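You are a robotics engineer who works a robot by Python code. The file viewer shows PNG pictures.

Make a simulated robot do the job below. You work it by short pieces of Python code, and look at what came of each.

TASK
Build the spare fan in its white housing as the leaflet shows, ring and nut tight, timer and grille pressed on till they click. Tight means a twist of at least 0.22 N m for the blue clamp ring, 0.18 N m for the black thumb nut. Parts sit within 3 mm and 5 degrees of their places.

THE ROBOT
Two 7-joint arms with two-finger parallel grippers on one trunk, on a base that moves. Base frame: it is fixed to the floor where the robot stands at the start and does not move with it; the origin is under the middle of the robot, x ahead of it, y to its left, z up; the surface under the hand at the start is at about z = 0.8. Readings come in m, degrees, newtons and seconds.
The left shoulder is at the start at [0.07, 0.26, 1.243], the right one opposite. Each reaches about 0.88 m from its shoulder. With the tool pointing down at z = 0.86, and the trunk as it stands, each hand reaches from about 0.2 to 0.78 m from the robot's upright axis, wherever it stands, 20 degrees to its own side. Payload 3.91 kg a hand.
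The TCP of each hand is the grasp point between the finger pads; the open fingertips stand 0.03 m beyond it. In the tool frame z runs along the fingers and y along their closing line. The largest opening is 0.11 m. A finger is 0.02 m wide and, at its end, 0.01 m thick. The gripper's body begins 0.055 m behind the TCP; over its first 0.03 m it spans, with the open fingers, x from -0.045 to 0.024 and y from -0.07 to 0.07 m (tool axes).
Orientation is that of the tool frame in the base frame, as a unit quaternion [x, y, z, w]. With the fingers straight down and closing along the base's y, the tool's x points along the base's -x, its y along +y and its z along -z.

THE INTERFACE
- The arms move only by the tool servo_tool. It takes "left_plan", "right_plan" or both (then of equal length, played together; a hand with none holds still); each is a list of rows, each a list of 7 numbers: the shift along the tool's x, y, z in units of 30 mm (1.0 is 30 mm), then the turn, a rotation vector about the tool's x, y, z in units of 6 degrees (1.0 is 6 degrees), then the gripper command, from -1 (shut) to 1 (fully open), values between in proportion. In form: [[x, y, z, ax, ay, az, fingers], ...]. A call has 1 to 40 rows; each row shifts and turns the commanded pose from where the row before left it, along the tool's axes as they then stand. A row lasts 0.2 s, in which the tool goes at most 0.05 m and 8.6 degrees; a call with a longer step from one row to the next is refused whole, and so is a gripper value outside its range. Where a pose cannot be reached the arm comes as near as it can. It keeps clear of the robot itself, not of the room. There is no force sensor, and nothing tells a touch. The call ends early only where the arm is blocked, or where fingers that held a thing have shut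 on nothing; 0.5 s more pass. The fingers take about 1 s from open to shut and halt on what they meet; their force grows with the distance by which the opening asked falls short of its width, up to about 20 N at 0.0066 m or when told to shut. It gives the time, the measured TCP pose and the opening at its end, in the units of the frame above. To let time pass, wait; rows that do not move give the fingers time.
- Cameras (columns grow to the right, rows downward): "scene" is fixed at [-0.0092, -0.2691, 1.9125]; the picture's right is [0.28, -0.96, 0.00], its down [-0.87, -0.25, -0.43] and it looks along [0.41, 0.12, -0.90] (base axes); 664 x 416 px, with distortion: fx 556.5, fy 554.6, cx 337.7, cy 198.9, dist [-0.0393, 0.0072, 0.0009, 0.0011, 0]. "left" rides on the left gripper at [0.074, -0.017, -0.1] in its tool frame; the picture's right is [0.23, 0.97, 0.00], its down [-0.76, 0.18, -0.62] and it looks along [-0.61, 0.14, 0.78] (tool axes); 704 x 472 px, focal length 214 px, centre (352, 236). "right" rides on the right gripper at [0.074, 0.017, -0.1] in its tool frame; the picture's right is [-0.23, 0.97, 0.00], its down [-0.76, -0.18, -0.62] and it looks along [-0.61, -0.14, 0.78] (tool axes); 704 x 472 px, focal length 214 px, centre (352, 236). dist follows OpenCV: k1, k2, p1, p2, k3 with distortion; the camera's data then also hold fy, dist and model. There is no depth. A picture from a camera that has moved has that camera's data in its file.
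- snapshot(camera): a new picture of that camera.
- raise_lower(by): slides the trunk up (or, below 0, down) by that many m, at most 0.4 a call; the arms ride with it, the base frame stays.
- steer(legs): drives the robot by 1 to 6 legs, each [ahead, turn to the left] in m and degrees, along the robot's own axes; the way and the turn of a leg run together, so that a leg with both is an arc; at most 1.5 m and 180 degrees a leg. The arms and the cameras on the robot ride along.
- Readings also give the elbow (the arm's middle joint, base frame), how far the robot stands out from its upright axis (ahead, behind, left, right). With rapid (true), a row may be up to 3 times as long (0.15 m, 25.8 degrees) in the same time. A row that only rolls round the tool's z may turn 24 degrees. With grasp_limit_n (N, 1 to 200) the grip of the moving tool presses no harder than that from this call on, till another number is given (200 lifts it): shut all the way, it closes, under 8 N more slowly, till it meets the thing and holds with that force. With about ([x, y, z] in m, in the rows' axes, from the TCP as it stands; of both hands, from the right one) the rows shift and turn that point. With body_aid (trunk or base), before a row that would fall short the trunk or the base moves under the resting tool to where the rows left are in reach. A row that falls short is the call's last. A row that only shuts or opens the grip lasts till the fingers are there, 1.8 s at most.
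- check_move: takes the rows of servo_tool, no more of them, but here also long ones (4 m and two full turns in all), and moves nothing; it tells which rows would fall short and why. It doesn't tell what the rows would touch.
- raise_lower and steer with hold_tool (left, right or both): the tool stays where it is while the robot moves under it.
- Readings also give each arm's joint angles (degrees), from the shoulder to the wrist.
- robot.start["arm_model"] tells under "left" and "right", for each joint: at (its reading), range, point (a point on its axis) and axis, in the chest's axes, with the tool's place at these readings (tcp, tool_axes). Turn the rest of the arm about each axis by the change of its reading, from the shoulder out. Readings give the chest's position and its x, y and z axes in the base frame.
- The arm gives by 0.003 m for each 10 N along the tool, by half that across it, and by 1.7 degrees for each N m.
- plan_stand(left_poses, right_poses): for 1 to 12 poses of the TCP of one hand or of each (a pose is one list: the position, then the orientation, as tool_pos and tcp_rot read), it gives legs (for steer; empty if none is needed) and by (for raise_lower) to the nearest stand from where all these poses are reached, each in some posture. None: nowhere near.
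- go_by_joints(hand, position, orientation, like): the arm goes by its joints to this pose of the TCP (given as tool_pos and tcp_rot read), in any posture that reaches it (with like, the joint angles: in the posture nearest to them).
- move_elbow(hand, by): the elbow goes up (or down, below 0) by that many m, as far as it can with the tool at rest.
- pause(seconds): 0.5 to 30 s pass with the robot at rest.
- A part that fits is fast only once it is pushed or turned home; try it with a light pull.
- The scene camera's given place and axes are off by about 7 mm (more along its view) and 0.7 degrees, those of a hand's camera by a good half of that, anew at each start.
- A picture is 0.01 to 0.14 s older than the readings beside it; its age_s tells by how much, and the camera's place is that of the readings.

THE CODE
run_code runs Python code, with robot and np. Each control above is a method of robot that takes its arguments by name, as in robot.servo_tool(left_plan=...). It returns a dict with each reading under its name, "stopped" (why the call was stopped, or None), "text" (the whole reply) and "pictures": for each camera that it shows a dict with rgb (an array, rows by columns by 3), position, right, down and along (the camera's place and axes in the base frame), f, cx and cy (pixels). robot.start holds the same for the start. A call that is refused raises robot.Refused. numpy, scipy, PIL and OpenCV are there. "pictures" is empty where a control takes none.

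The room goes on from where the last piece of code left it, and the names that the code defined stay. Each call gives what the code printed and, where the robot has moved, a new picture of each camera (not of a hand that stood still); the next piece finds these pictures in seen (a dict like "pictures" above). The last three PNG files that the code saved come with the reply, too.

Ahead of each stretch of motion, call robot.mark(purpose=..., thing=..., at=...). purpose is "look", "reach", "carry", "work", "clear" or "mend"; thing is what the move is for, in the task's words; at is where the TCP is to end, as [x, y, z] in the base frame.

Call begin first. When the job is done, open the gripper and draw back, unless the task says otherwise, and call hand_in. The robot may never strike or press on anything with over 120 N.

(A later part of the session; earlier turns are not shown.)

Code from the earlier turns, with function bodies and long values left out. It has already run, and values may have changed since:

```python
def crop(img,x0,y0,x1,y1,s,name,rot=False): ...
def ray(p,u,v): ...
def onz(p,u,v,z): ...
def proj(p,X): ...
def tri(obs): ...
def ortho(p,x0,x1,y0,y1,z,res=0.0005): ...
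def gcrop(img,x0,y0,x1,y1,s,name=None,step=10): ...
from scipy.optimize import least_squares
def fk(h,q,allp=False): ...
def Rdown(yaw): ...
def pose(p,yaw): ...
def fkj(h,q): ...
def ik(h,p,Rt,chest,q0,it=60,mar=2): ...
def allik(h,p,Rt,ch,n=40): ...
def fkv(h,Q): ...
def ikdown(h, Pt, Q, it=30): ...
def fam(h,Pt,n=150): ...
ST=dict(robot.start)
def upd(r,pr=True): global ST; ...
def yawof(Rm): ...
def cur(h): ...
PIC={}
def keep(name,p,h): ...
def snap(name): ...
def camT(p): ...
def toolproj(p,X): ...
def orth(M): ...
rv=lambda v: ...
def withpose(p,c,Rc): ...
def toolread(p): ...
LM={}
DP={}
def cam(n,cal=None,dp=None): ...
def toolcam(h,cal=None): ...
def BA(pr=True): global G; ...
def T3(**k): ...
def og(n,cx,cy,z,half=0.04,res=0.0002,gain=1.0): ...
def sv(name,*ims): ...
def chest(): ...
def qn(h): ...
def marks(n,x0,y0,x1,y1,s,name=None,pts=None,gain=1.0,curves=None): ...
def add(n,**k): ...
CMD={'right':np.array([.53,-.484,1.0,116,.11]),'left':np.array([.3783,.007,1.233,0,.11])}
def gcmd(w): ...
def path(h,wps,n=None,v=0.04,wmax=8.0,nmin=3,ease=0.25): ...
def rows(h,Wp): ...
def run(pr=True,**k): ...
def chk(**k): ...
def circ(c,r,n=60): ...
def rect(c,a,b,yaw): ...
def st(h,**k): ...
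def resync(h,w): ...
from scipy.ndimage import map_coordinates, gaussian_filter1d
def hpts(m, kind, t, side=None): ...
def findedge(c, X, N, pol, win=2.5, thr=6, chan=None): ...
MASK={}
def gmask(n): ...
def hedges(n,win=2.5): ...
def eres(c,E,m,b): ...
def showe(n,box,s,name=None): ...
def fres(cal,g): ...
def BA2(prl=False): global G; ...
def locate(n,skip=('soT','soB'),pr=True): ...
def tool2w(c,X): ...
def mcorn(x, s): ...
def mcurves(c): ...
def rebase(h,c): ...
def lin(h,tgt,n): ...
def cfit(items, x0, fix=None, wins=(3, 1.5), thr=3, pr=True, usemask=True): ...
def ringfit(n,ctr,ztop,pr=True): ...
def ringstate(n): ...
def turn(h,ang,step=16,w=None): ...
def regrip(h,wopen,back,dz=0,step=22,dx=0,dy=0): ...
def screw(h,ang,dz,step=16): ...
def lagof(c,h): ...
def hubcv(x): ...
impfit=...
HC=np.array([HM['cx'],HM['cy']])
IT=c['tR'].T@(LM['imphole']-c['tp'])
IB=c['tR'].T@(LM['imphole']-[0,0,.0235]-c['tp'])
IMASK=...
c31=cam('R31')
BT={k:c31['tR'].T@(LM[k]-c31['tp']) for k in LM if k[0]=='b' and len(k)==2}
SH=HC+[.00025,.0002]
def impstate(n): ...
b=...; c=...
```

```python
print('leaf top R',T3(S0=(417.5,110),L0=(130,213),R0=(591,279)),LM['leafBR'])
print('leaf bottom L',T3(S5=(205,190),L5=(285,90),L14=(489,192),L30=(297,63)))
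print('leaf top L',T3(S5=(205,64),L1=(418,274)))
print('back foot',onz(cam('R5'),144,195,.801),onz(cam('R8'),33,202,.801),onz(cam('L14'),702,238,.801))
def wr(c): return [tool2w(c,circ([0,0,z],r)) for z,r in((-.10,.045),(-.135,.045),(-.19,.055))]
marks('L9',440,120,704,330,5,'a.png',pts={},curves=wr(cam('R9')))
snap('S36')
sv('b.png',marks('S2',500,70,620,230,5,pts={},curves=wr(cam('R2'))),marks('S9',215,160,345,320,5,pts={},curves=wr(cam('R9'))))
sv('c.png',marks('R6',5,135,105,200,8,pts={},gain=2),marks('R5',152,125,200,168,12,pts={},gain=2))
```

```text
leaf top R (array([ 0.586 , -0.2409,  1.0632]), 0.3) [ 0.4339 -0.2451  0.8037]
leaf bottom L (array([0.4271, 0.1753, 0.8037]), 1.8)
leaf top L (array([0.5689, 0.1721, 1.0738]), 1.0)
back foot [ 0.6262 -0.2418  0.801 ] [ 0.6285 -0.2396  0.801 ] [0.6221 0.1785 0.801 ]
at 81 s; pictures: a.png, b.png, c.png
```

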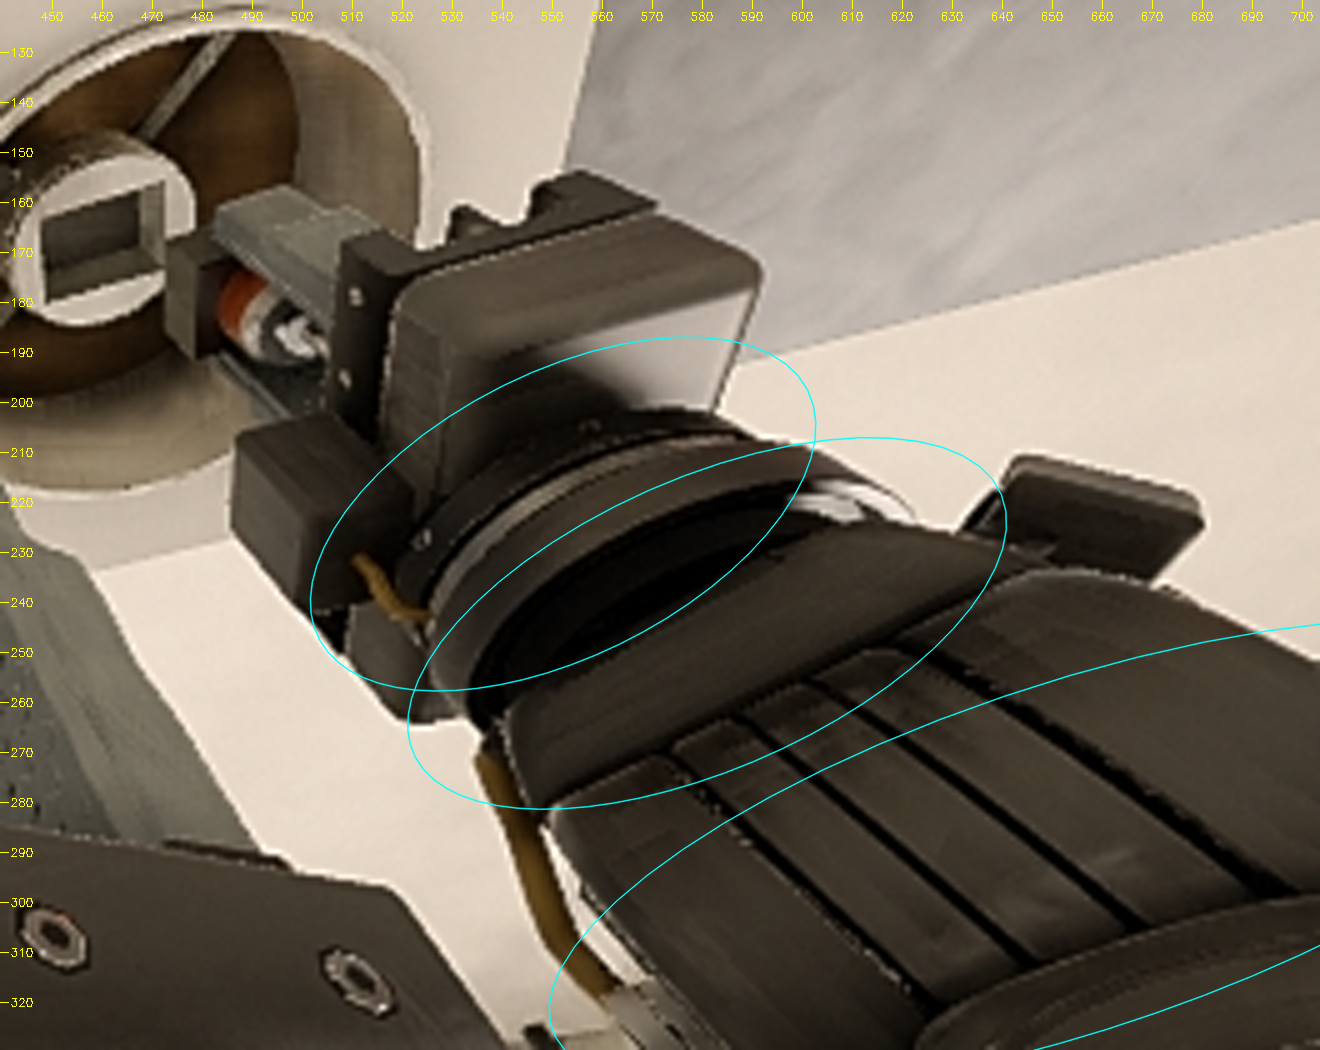

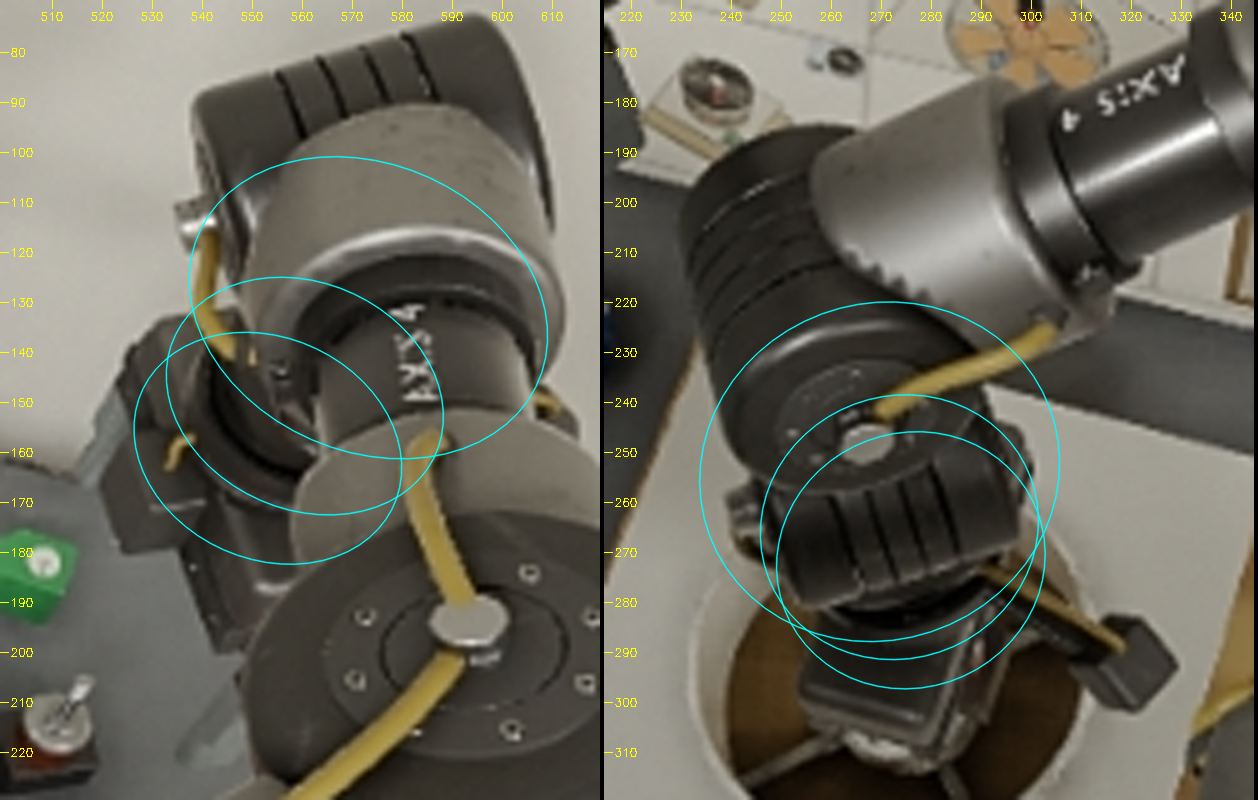

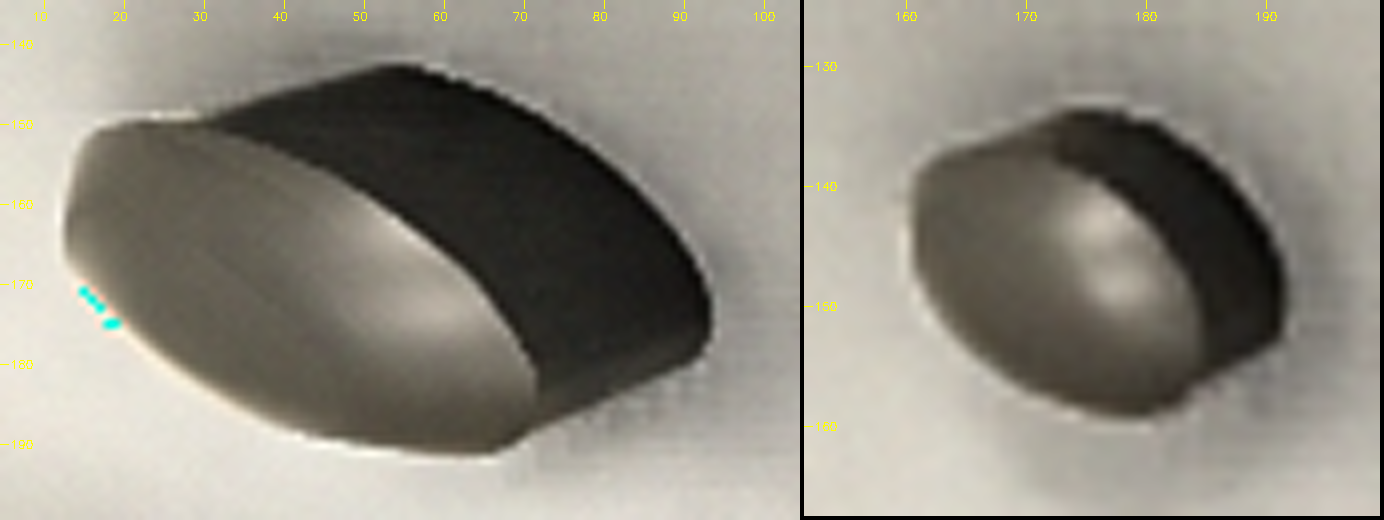

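```python
NX=cfit([(n,0,1,'near',None) for n in('R2','R5','R0','S5')]+[(n,1,-1,'near',None) for n in('R2','R5')],[.5372,-.3023,.013,.801,.013,.814],wins=(3,2,1.2))
CMD['right'][:3]+=[-.0012,-.0008,-.0006]
a=st('right',w=.048);sav=CMD['right'].copy();CMD['right']=a
W=path('right',[[.234,-.064,.948,133,.048],[.32,-.23,.958,113,.046],[.44,-.335,.93,93,.045],[NX[0]-.002,NX[1]-.014,.865,90,.044]],v=0.034);CMD['right']=sav;W=np.vstack([a,W])
r=chk(right=W)
if 'every row' in r['text']:
    robot.mark(purpose='reach',thing='black thumb nut',at=[float(NX[0]),float(NX[1]),.833])
    run(right=W);snap('R37');snap('S37');snap('L37')
    p,Rm,pts,J=fkj('right',qn('right'));print(pts+chest())
    pl=[np.array([[x,-.243,z] for x in(.45,.62)]) for z in(.9,.95,1.0,1.06)]
    marks('S37',370,80,520,240,7,'a.png',pts={},curves=pl)
    marks('L37',470,110,660,260,6,'b.png',pts={})
```

```text
[ 537.07 -302.67   12.45  800.22   10.6   811.87] sd [0.12 0.09 0.15 0.31 0.26 0.44] [(32, 0.07), (33, 0.08), (33, 0.21), (3, 0.09), (29, 0.09), (31, 0.11)]
every row is in reach
t 86.3 right cmd [ 0.5351 -0.3167  0.865  90.      0.044 ] err mm [2.9 2.3 1.2] dyaw 0.32 tilt [0.16 0.  ] w 0.0446 q [  85.1   24.6 -122.4   62.2  -56.7   11.1   41.9] chest [-0.0786 -0.0001  1.2972]
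[[-0.0088 -0.1876  1.2973]
 [-0.0088 -0.26    1.2973]
 [ 0.094  -0.3073  1.2885]
 [ 0.3435 -0.3937  1.2504]
 [ 0.5245 -0.3038  1.1323]
 [ 0.5348 -0.3147  1.0562]
 [ 0.535  -0.3146  1.0012]]
at 86 s; pictures: scene, right, a.png, b.png
```

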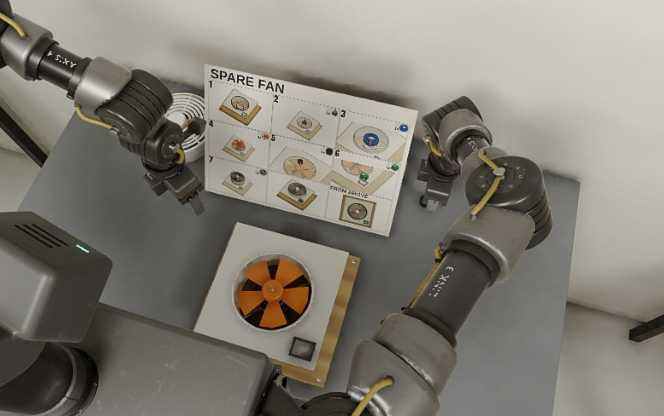

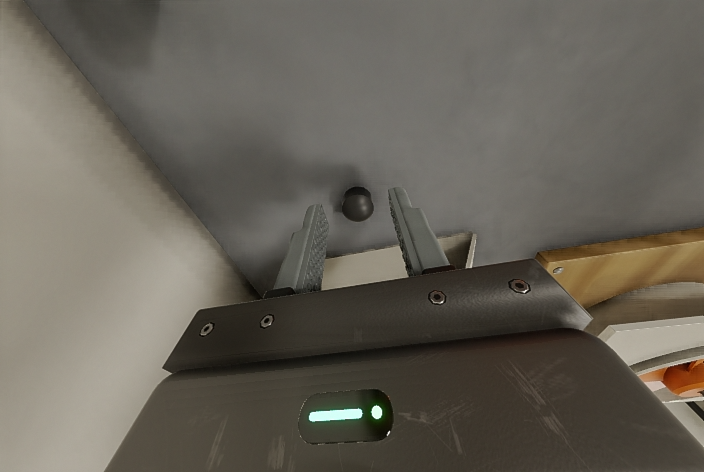

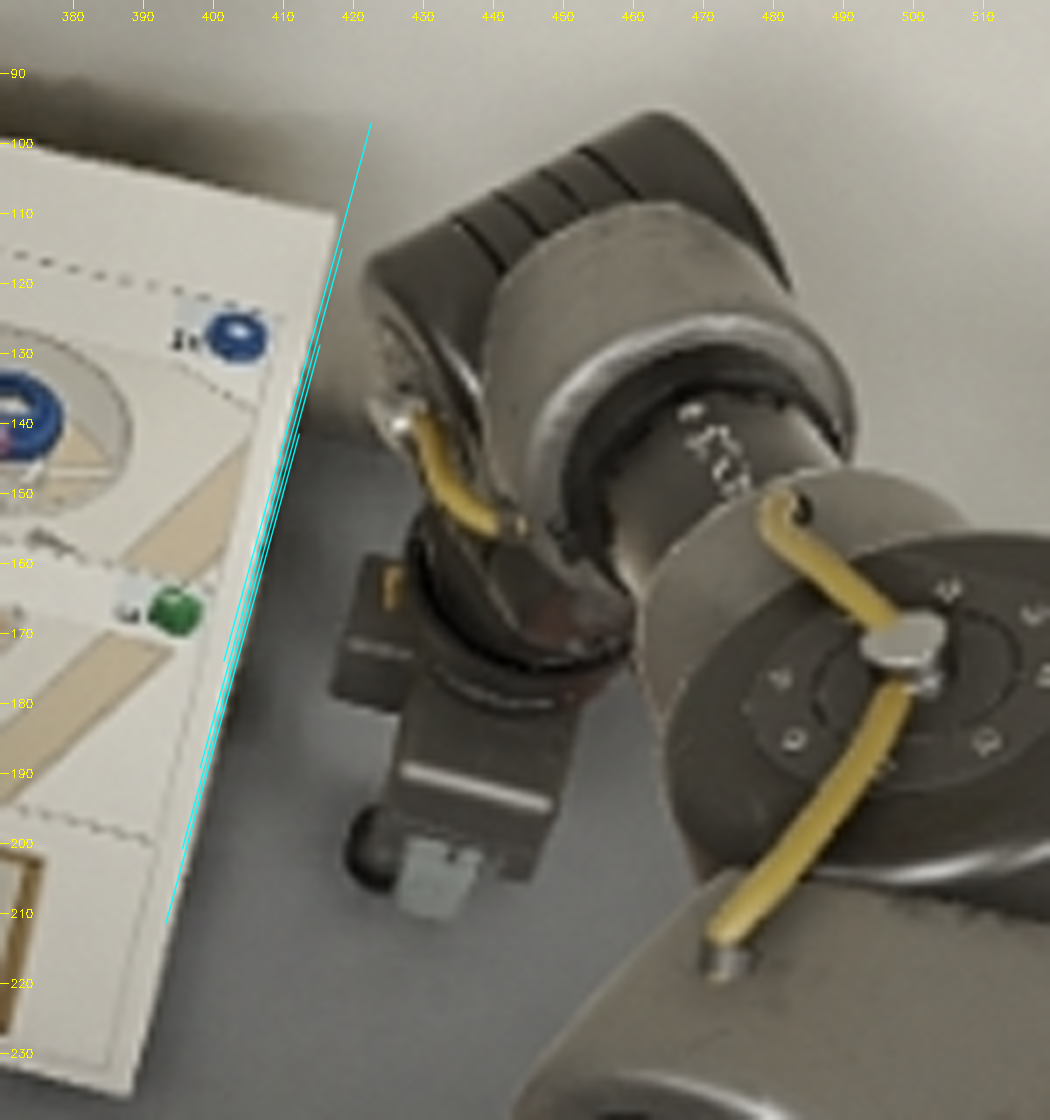

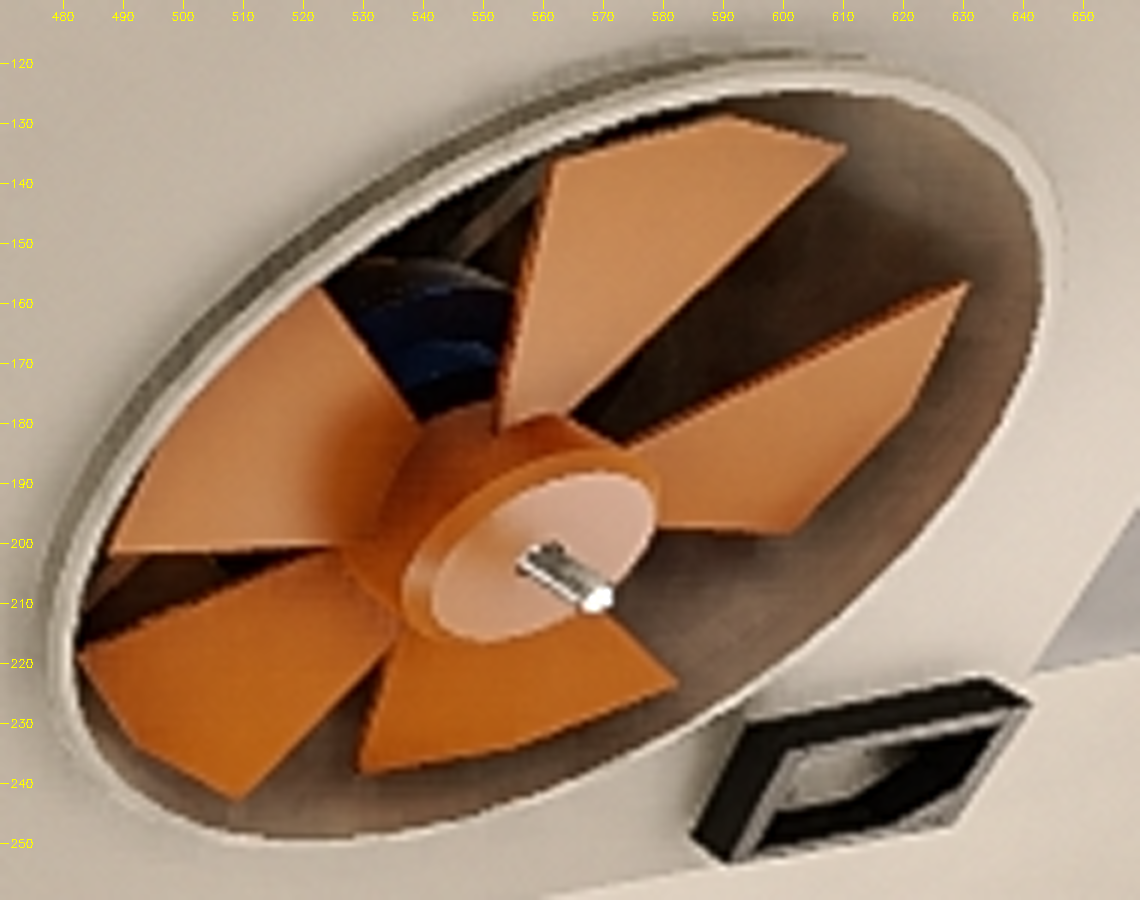

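```python
def nutfit(n,X,pr=True):
    x=cfit([(n,0,1,'near',None),(n,1,1,'far',None)],[X[0],X[1],.01245,X[2],.0125,X[2]+.014],fix={3:1e-4},wins=(3,2,1.2),pr=pr)
    c=cam(n);t=c['tR'].T@(np.array([x[0],x[1],x[3]])-c['tp']);print('in tool',t*1e3);return x,t
x,t=nutfit('R37',[NX[0],NX[1],.8003])
c=cam('R37');d=np.r_[x[:2],.8325]-c['tp'];print(d)
q,e=ik('right',c['tp']+d,Rdown(90),chest(),qn('right'));p,Rm,pts,J=fkj('right',q);a5=J[3:,4]/.3;P4=pts[4]+chest()
u=np.cross(a5,[0,0,1]);u/=np.linalg.norm(u);v=np.cross(a5,u);th=np.linspace(0,6.283,60)
cy_=np.vstack([P4+s_*a5*.045+.048*(np.cos(th)[:,None]*u+np.sin(th)[:,None]*v) for s_ in(-1,0,1)])
lf=np.array([[.43+.15*s_,y,.804+.265*s_] for s_ in np.linspace(0,1,60) for y in np.linspace(-.243,-.2,10)])
cl=np.linalg.norm(cy_[:,None]-lf[None],axis=2).min();print('clearance',cl)
if cl>.012:
    run(right=path('right',[st('right',dx=d[0],dy=d[1],dz=d[2],dyaw=-.3,w=.04)],n=6));snap('R38');snap('S38')
    x,t=nutfit('R38',[NX[0],NX[1],.8003])
    sv('a.png',marks('R38',305,160,410,260,8,pts={},gain=2,curves=[circ([x[0],x[1],x[3]],x[2]),circ([x[0],x[1],x[5]],x[4])]),marks('S38',380,90,480,230,6,pts={}))
```

```text
[ 538.25 -301.98   12.34  800.3    13.05  814.71] sd [0.07 0.25 0.19 0.1  0.14 0.51] [(31, 0.07), (37, 0.08)]
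in tool [-12.359   -1.5085  66.0133]
[ 0.0017  0.0123 -0.0338]
clearance 0.028727623838550258
t 87.9 right cmd [ 0.5367 -0.3043  0.8312 89.7     0.04  ] err mm [0.4 2.  2.4] dyaw 0.22 tilt [ 0.24 -0.08] w 0.0415 q [  81.    21.5 -122.5   56.7  -54.7   11.2   41.4] chest [-0.0787 -0.0001  1.2972]
[ 536.64 -302.13   12.02  800.3    13.05  815.14] sd [0.08 0.29 0.23 0.1  0.13 0.5 ] [(30, 0.17), (37, 0.08)]
in tool [-0.289  -0.026  33.3756]
at 88 s; pictures: scene, right, a.png
```

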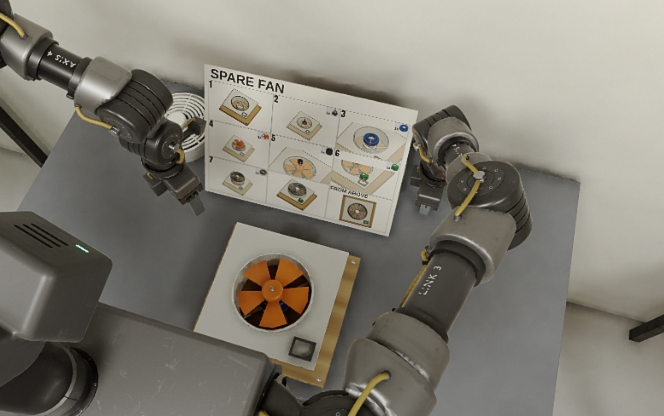

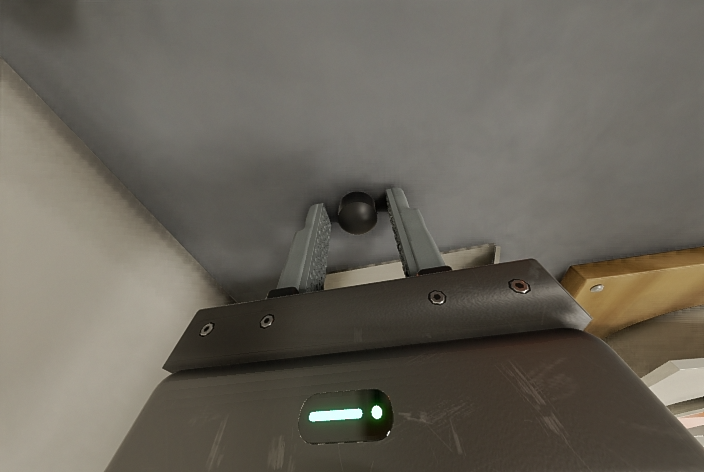

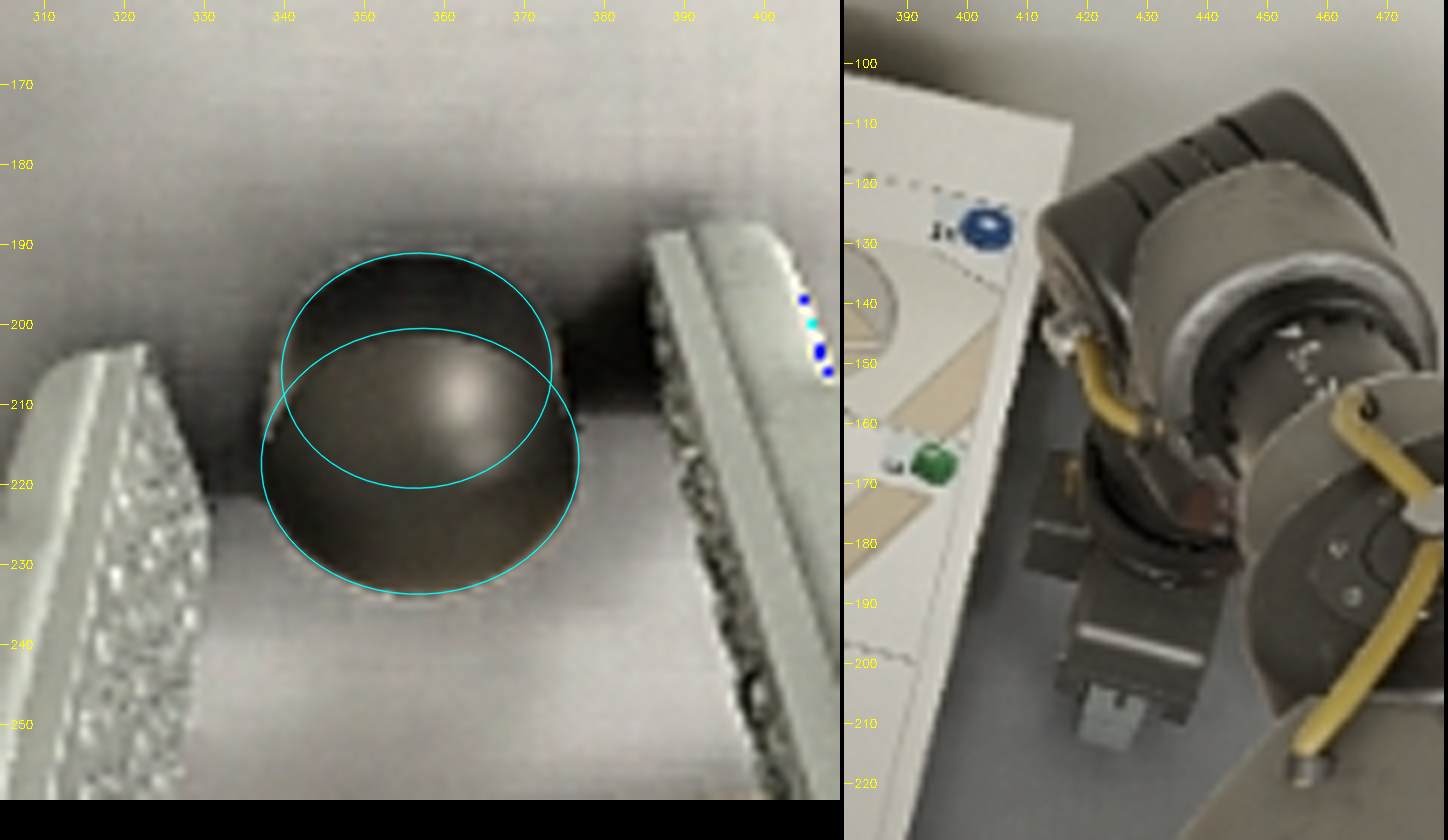

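```python
a=st('right',dz=-.001,w=.032);b=a.copy();b[4]=0
run(right=np.array([a,b]));snap('R39')
x,NT=nutfit('R39',[NX[0],NX[1],.8003])
W=path('right',[[.528,-.318,.865,90,0],[.43,-.33,.925,100,0],[.32,-.21,.955,230,0],[.24,-.075,.955,355,0],[SH[0]+.001,SH[1],.947,366,0]],v=0.034,wmax=8.5,ease=.1)
r=chk(right=W);print(len(W))
if 'every row' in r['text'] and ST['right_gripper_width']>.02:
    robot.mark(purpose='carry',thing='black thumb nut',at=[float(SH[0]),float(SH[1]),.935])
    run(right=W);snap('R40');snap('L40')
    NMASK=[(335,188),(380,188),(380,238),(335,238)]
    MASK['R40']=[NMASK];c=locate('R40',('pk','hub','bot','rim'));print(tool2w(c,NT))
    showe('R40',(0,0,704,330),2,'a.png')
    sv('b.png',marks('R39',315,170,400,250,8,pts={},gain=1.8),marks('R40',315,170,400,250,8,pts={},gain=1.5))
    marks('L40',520,170,640,270,10,'c.png',pts={})
```

```text
t 88.5 right cmd [ 0.5367 -0.3043  0.8302 89.7     0.    ] err mm [-0.7  0.2  2.7] dyaw 0.14 tilt [ 0.08 -0.08] w 0.0245 q [  80.9   21.4 -122.5   56.5  -54.7   11.2   41.3] chest [-0.0788 -0.0001  1.2972]
[ 536.19 -303.26   12.34  800.3    12.01  816.33] sd [0.11 0.53 0.47 0.1  0.72 1.2 ] [(21, 0.11), (19, 0.07)]
in tool [-0.6974  0.2573 32.0137]
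every row is in reach
40
t 96.8 right cmd [  0.2331  -0.0609   0.947  366.       0.    ] err mm [-1.1  0.4  1.6] dyaw -0.04 tilt [0.22 0.13] w 0.024 q [  95.2   -1.8 -117.4  130.2  -65.1  -13.5 -148.2] chest [-0.0784 -0.001   1.2953]
R40 tcp [ 0.2337 -0.0612  0.9477] yaw 5.68 tilt [0.31 0.09] vs cmd [ 0.64 -0.31  0.73] sd [0.11 0.24 0.06] [0.09 0.05 0.04] n 85 res 0.07
[[ 0.2346 -0.0609  0.9157]]
at 97 s; pictures: scene, right, a.png, b.png, c.png
```

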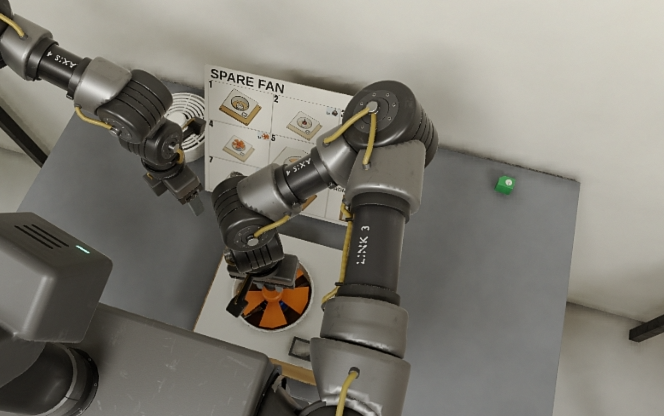

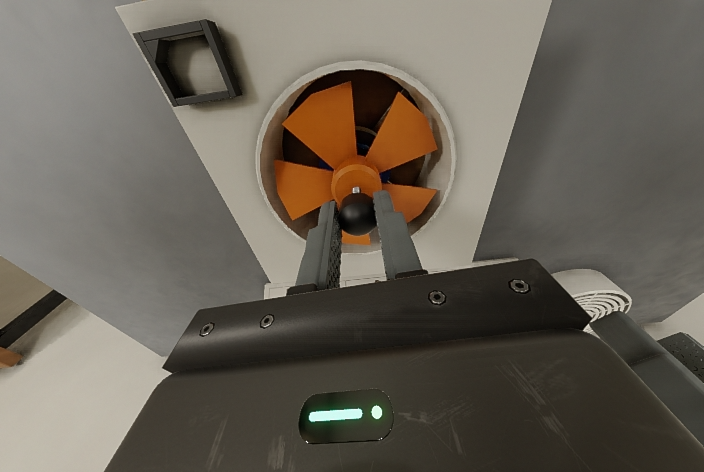

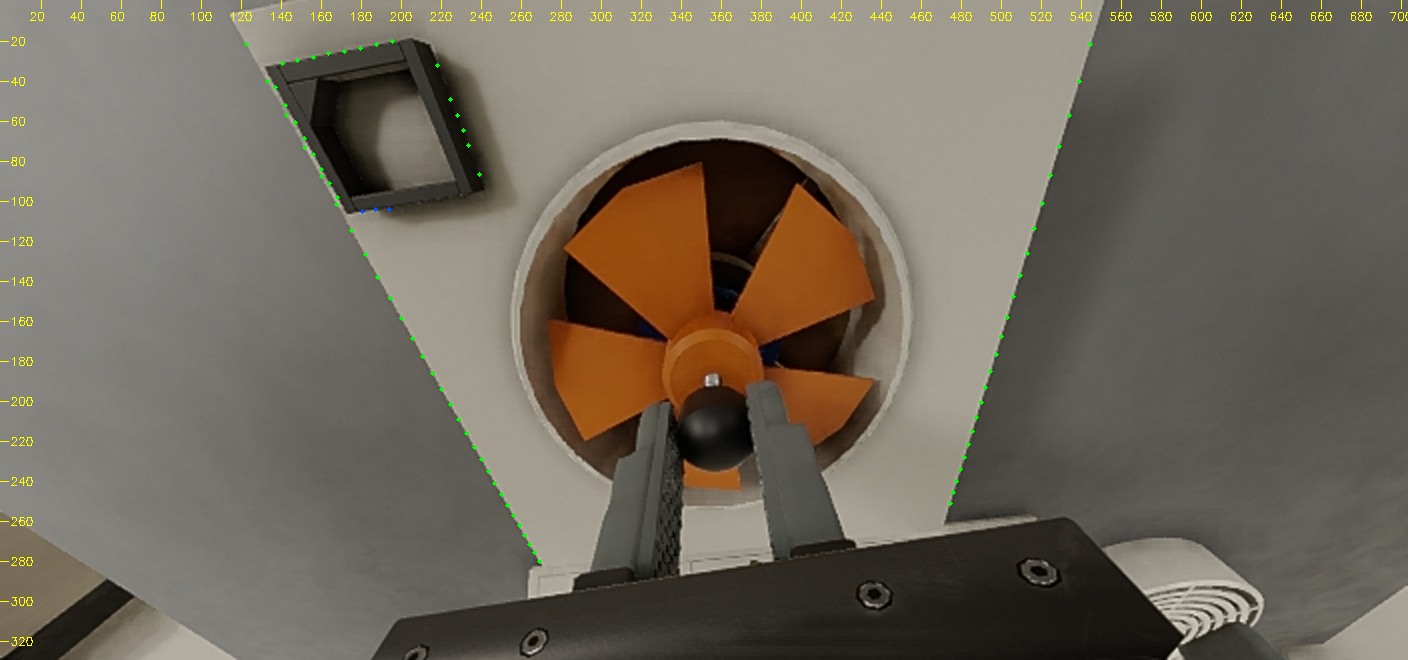

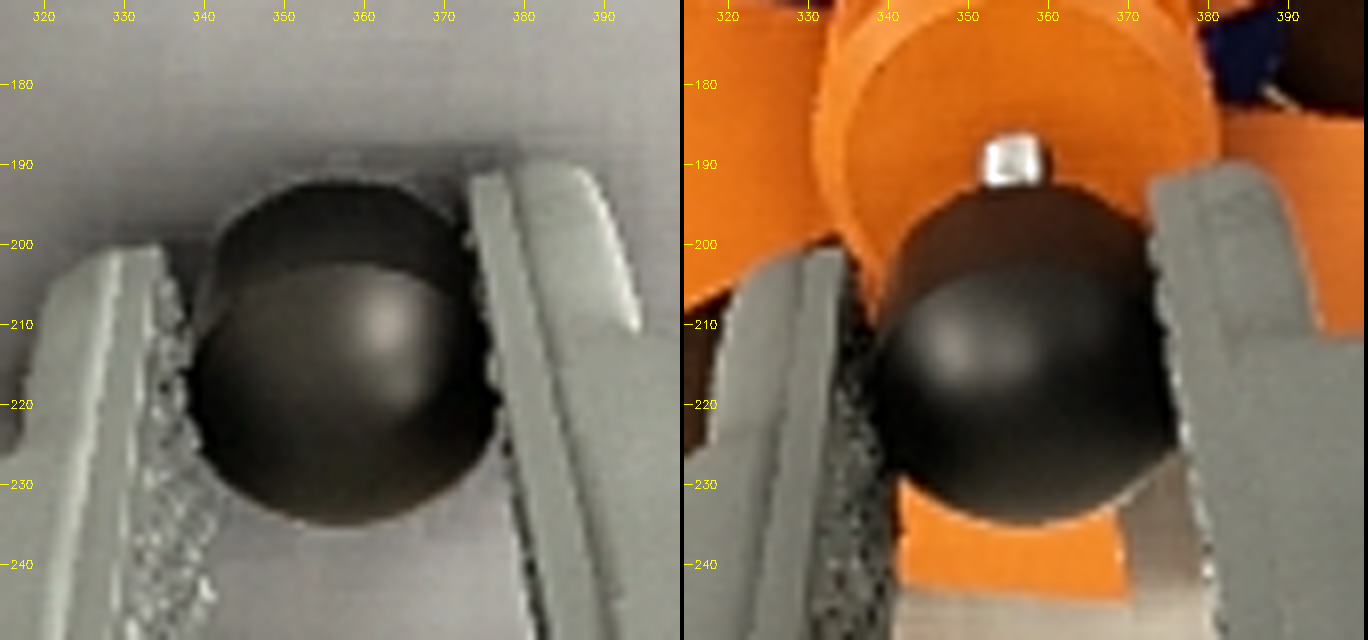

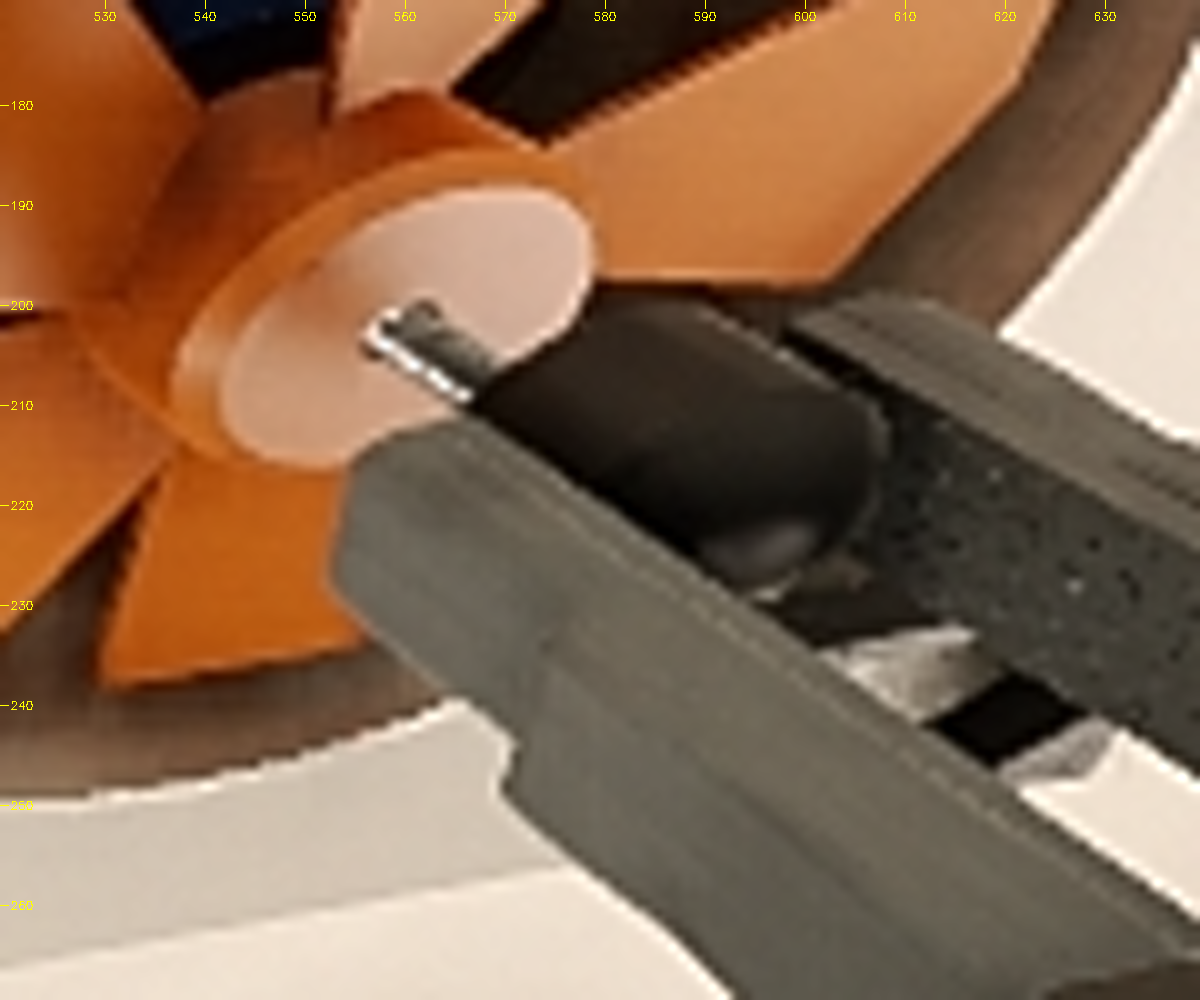

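```python
MASK['L40']=[[(550,215),(580,195),(620,195),(704,200),(704,330),(560,300)]]
locate('L40',('pk','hub','bot','soT','soB'));locate('L37',('pk','hub','bot'))
cL,cR=cam('L40'),cam('R40')
def subedge(img,uv,n,ch=[.5,.4,.1]):
    g=img.astype(float)@np.array(ch);s=np.arange(-3,3.01,.1);n=np.array(n)/np.linalg.norm(n);t=np.array([-n[1],n[0]])
    pr=sum(map_coordinates(g,[uv[1]+s*n[1]+o*t[1],uv[0]+s*n[0]+o*t[0]],order=1) for o in(-1,0,1));d=np.abs(gaussian_filter1d(pr,6,order=1));k=d[10:-10].argmax()+10
    return np.array(uv)+s[k]*n
eL=[subedge(cL['rgb'],uv,n) for uv,n in[((568.5,207.3),(1,1.2)),((571.5,205),(1,1.5)),((574.5,202.8),(1,1.7))]]
sL=[subedge(cL['rgb'],uv,(.5,-1)) for uv in[(591,200.8),(594,202.3),(597,204)]]
eR=[subedge(cR['rgb'],uv,n) for uv,n in[((343.5,198.5),(1,1)),((346.5,195.6),(1,1.5)),((350,193.8),(.4,1)),((363.5,193.3),(-.4,1)),((367,195),(-1,1.5)),((370,197.4),(-1,1))]]
def cd(c,C,pts):
    uv=proj(c,C);ctr=uv.mean(0);return [ (lambda k:np.linalg.norm(uv[k]-p)*np.sign(np.linalg.norm(p-ctr)-np.linalg.norm(uv[k]-ctr)))(np.linalg.norm(uv-p,axis=1).argmin()) for p in pts]
def f(x):
    C=circ(x[:3],x[3],3000);r=[v+.2 for v in cd(cL,C,eL)+cd(cR,C,eR)]
    for p in sL:
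        o,d=ray(cL,*p);dd=d[:2]/np.linalg.norm(d[:2]);v=x[:2]-o[:2];r.append((abs(dd[0]*v[1]-dd[1]*v[0])-x[3])*1000)
    return np.r_[np.array(r)/.3,(x[3]-.0127)/.0002]
s=least_squares(f,[.2346,-.0609,.9157,.0127],x_scale=.001,diff_step=1e-4);print(s.x*1e3,s.fun.round(1))
NT2=cR['tR'].T@(s.x[:3]-cR['tp']);print(NT2*1e3)
hx=cfit([('R40',0,0,'near',[.2,.8,0]),('L37',0,0,'all',[0,.3,.7])],[*SH,.017,.8937],wins=(2,1.2),usemask=False)
marks('L40',550,185,620,240,14,'c.png',pts={},gain=1.5,curves=[circ(s.x[:3],s.x[3]),circ(s.x[:3]+[0,0,.016],s.x[3])]);
```

```text
L40 tcp [0.3388 0.1405 0.9949] yaw 149.78 tilt [-0.1  -0.12] vs cmd [-1.15  0.55 -0.1 ] sd [0.34 0.13 0.39] [0.07 0.13 0.05] n 88 res 0.07
L37 tcp [0.3385 0.1404 0.9951] yaw 149.79 tilt [ 0.11 -0.14] vs cmd [-1.5   0.42  0.06] sd [0.21 0.13 0.39] [0.06 0.06 0.04] n 124 res 0.12
[235.215  -60.944  915.5414  12.9991] [ 0.2 -0.5 -0.2  0.  -0.3  0.1  0.5 -0.4  1.   0.3  0.5  0.6  1.5]
[-1.3462  0.1169 32.1959]
[232.31 -60.77  17.07 893.72] sd [0.06 0.07 0.04 0.08] [(26, 0.06), (69, 0.07)]
at 97 s; pictures: c.png
```

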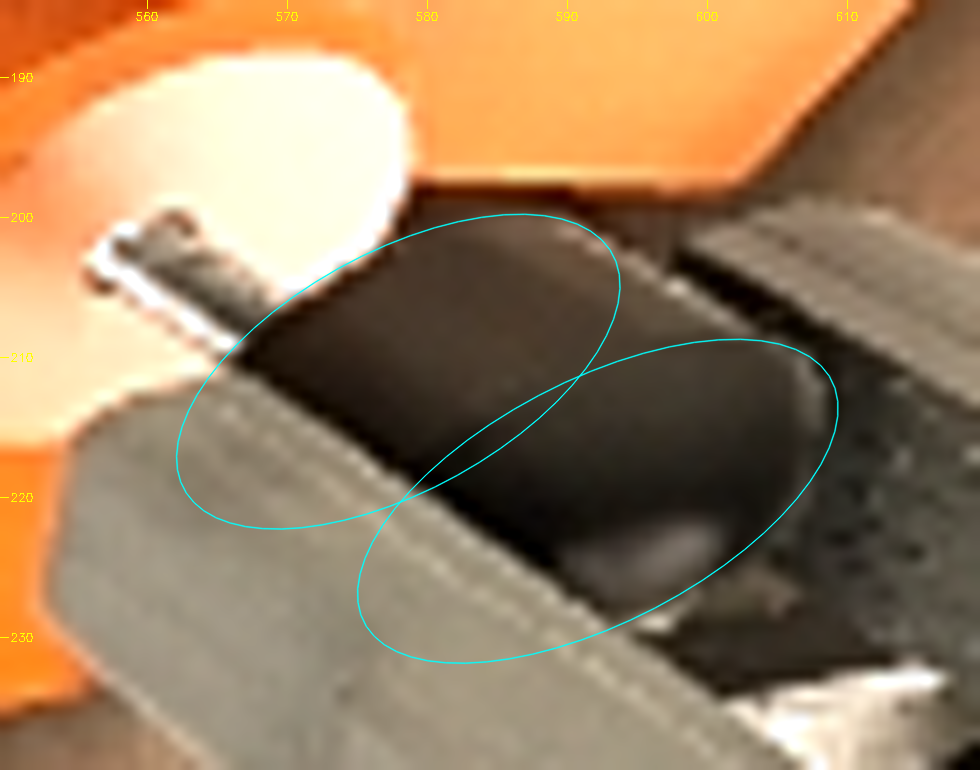

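```python
SH=np.array([.2322,-.0609]);NT=np.array([-.0012,.00015,.0322])
def nutstate(n):
    snap(n);MASK[n]=[NMASK];c=locate(n,('pk','hub','bot','rim'));b=tool2w(c,NT)[0];print('nut',b,'off',((b[:2]-SH)*1e3).round(2),'lag %.2f'%lagof(c,'right'));return c,b
b=tool2w(cR,NT)[0]
run(right=lin('right',st('right',dx=SH[0]-b[0],dy=SH[1]-b[1],dz=.9087-b[2]),3));c,b=nutstate('R41')
if np.linalg.norm(b[:2]-SH)<.001:
    a=st('right',dx=SH[0]-b[0],dy=SH[1]-b[1],dz=-.0007);W=np.array([a+[0,0,-.0016*i,0,0] for i in range(5)])
    run(right=W);c,b=nutstate('R42');snap('L42');DP['L42']=DP['L40']
    sv('b.png',marks('R42',315,170,400,250,8,pts={},gain=1.5),marks('L42',525,170,615,240,9,pts={}))
```

```text
t 97.8 right cmd [  0.2302  -0.0609   0.9402 366.       0.    ] err mm [1.  0.4 1.1] dyaw -0.15 tilt [0.22 0.13] w 0.024 q [  94.1   -2.1 -118.1  129.7  -65.2  -14.6 -148.3] chest [-0.0784 -0.0009  1.2953]
R41 tcp [ 0.2313 -0.06    0.9407] yaw 5.93 tilt [0.36 0.14] vs cmd [1.1  0.89 0.51] sd [0.09 0.25 0.05] [0.1  0.05 0.03] n 84 res 0.07
nut [ 0.2327 -0.0597  0.9085] off [0.49 1.24] lag -0.07
at 98 s; pictures: scene, right
```

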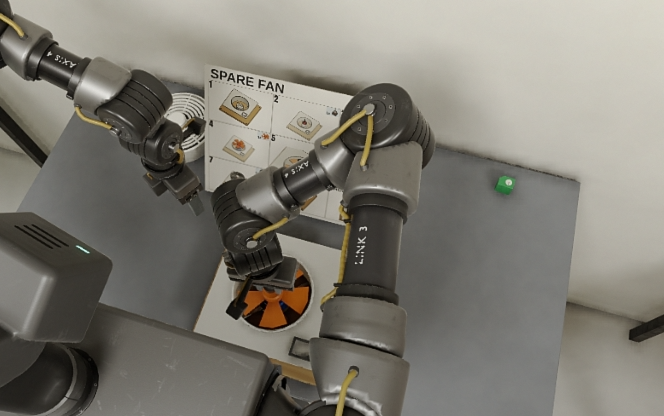

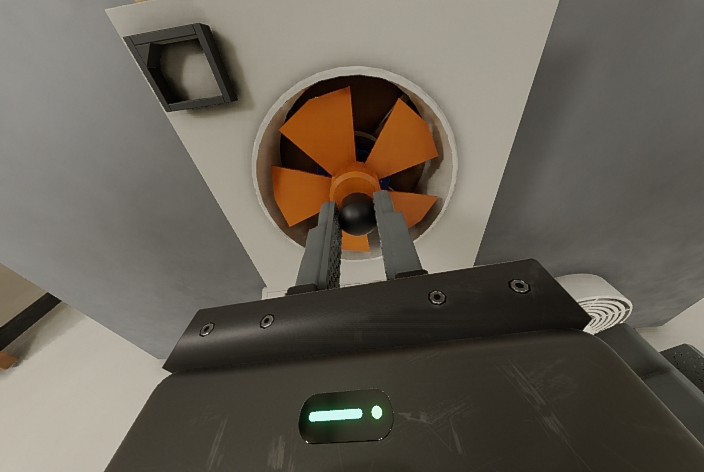

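```python
run(right=lin('right',st('right',dx=SH[0]-b[0],dy=(SH[1]-b[1])*.9,dz=-.001),2));c,b=nutstate('R42')
if np.linalg.norm(b[:2]-SH)<.0007:
    a=st('right',dx=(SH[0]-b[0])*.7,dy=(SH[1]-b[1])*.7,dz=-.0005);W=np.array([a+[0,0,-.0014*i,0,0] for i in range(5)])
    run(right=W);c,b=nutstate('R43');snap('L43');DP['L43']=DP['L40']
    sv('b.png',marks('R43',315,170,400,250,8,pts={},gain=1.5),marks('L43',525,170,615,240,9,pts={}))
```

```text
t 98.5 right cmd [  0.2297  -0.062    0.9392 366.       0.    ] err mm [0.7 1.2 1.5] dyaw -0.15 tilt [0.22 0.13] w 0.024 q [  94.    -2.  -118.2  130.   -65.2  -14.8 -148.1] chest [-0.0784 -0.001   1.2953]
R42 tcp [ 0.2306 -0.0619  0.9403] yaw 5.90 tilt [0.33 0.27] vs cmd [0.84 0.11 1.16] sd [0.09 0.24 0.05] [0.09 0.05 0.03] n 86 res 0.07
nut [ 0.2319 -0.0615  0.9081] off [-0.28 -0.59] lag -0.10
t 99.8 right cmd [  0.2299  -0.0616   0.9331 366.       0.    ] err mm [-0.  -0.3  1.4] dyaw -0.15 tilt [0.22 0.13] w 0.024 q [  93.1   -2.  -118.7  129.3  -65.1  -15.5 -148.8] chest [-0.0784 -0.001   1.2953]
R43 tcp [ 0.2303 -0.0616  0.9342] yaw 5.91 tilt [0.28 0.18] vs cmd [0.41 0.04 1.11] sd [0.09 0.24 0.05] [0.1  0.05 0.04] n 82 res 0.06
nut [ 0.2317 -0.0612  0.902 ] off [-0.54 -0.3 ] lag -0.09
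at 100 s; pictures: scene, right, b.png
```

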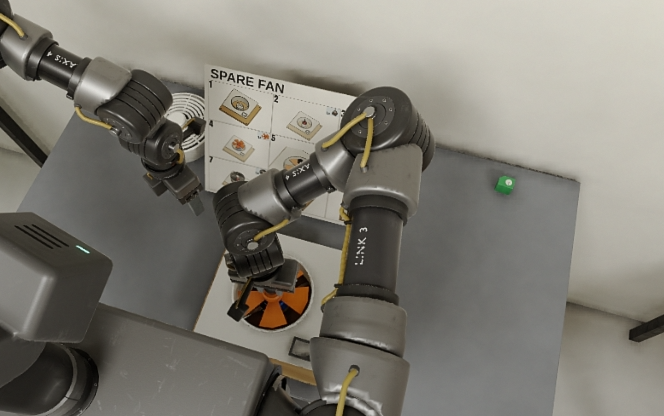

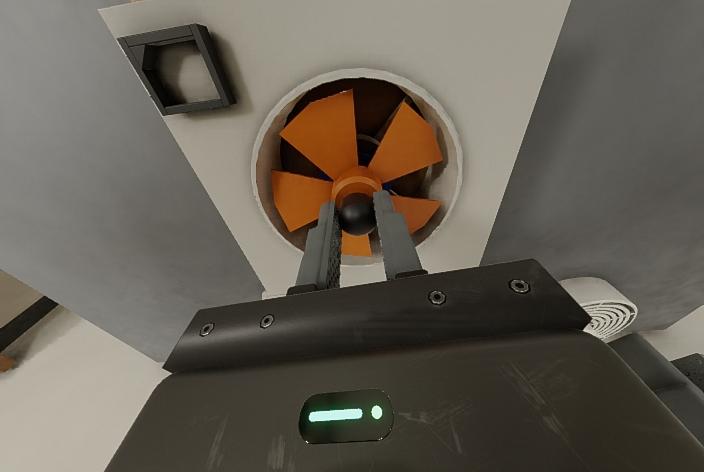

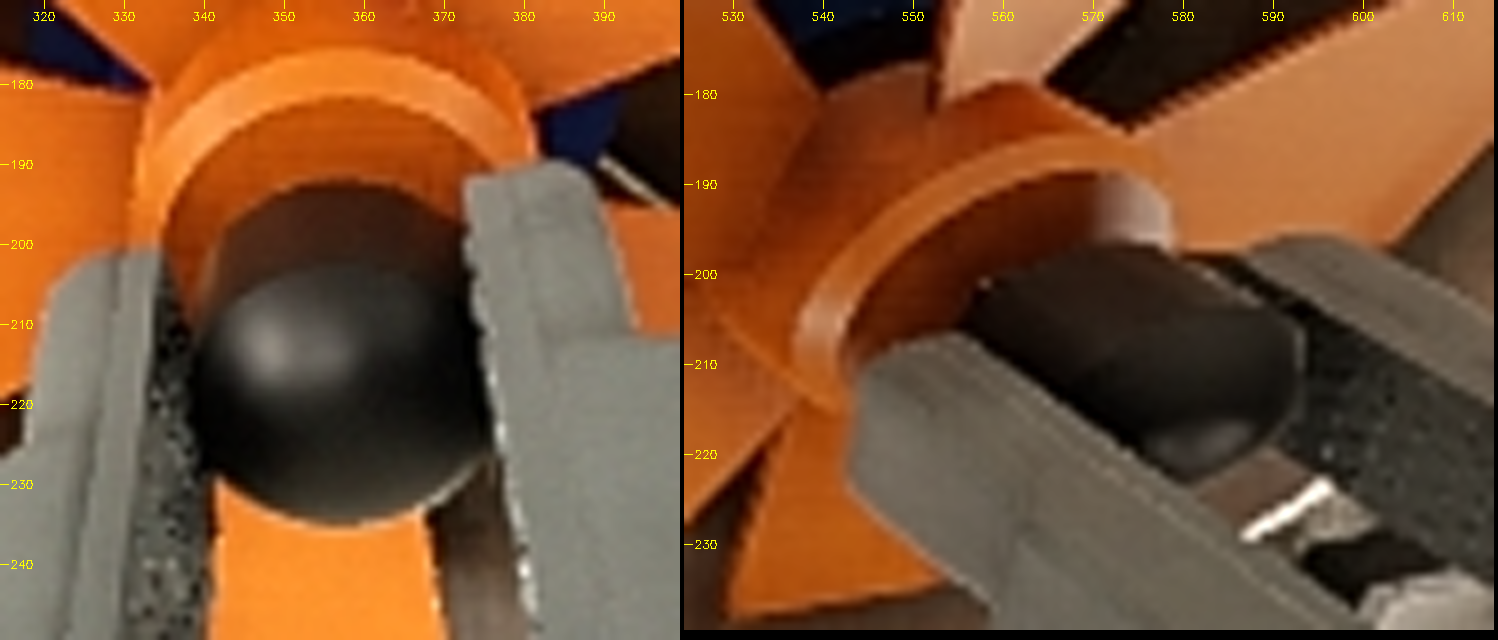

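```python
run(right=lin('right',st('right',dx=.0004,dy=.0002,dz=-.004),3));c,b=nutstate('R44')
marks('R44',315,170,400,250,8,'a.png',pts={},gain=1.5);
```

```text
t 100.5 right cmd [  0.2303  -0.0614   0.9291 366.       0.    ] err mm [1.1 0.4 0.6] dyaw -0.16 tilt [0.23 0.01] w 0.0242 q [  92.6   -2.1 -119.1  128.8  -65.1  -15.8 -149.2] chest [-0.0784 -0.001   1.2953]
R44 tcp [ 0.2308 -0.0612  0.9306] yaw 5.91 tilt [0.3  0.09] vs cmd [0.44 0.25 1.52] sd [0.09 0.24 0.05] [0.1  0.05 0.04] n 80 res 0.07
nut [ 0.2321 -0.0608  0.8984] off [-0.1   0.07] lag -0.09
at 101 s; pictures: scene, right, a.png
```

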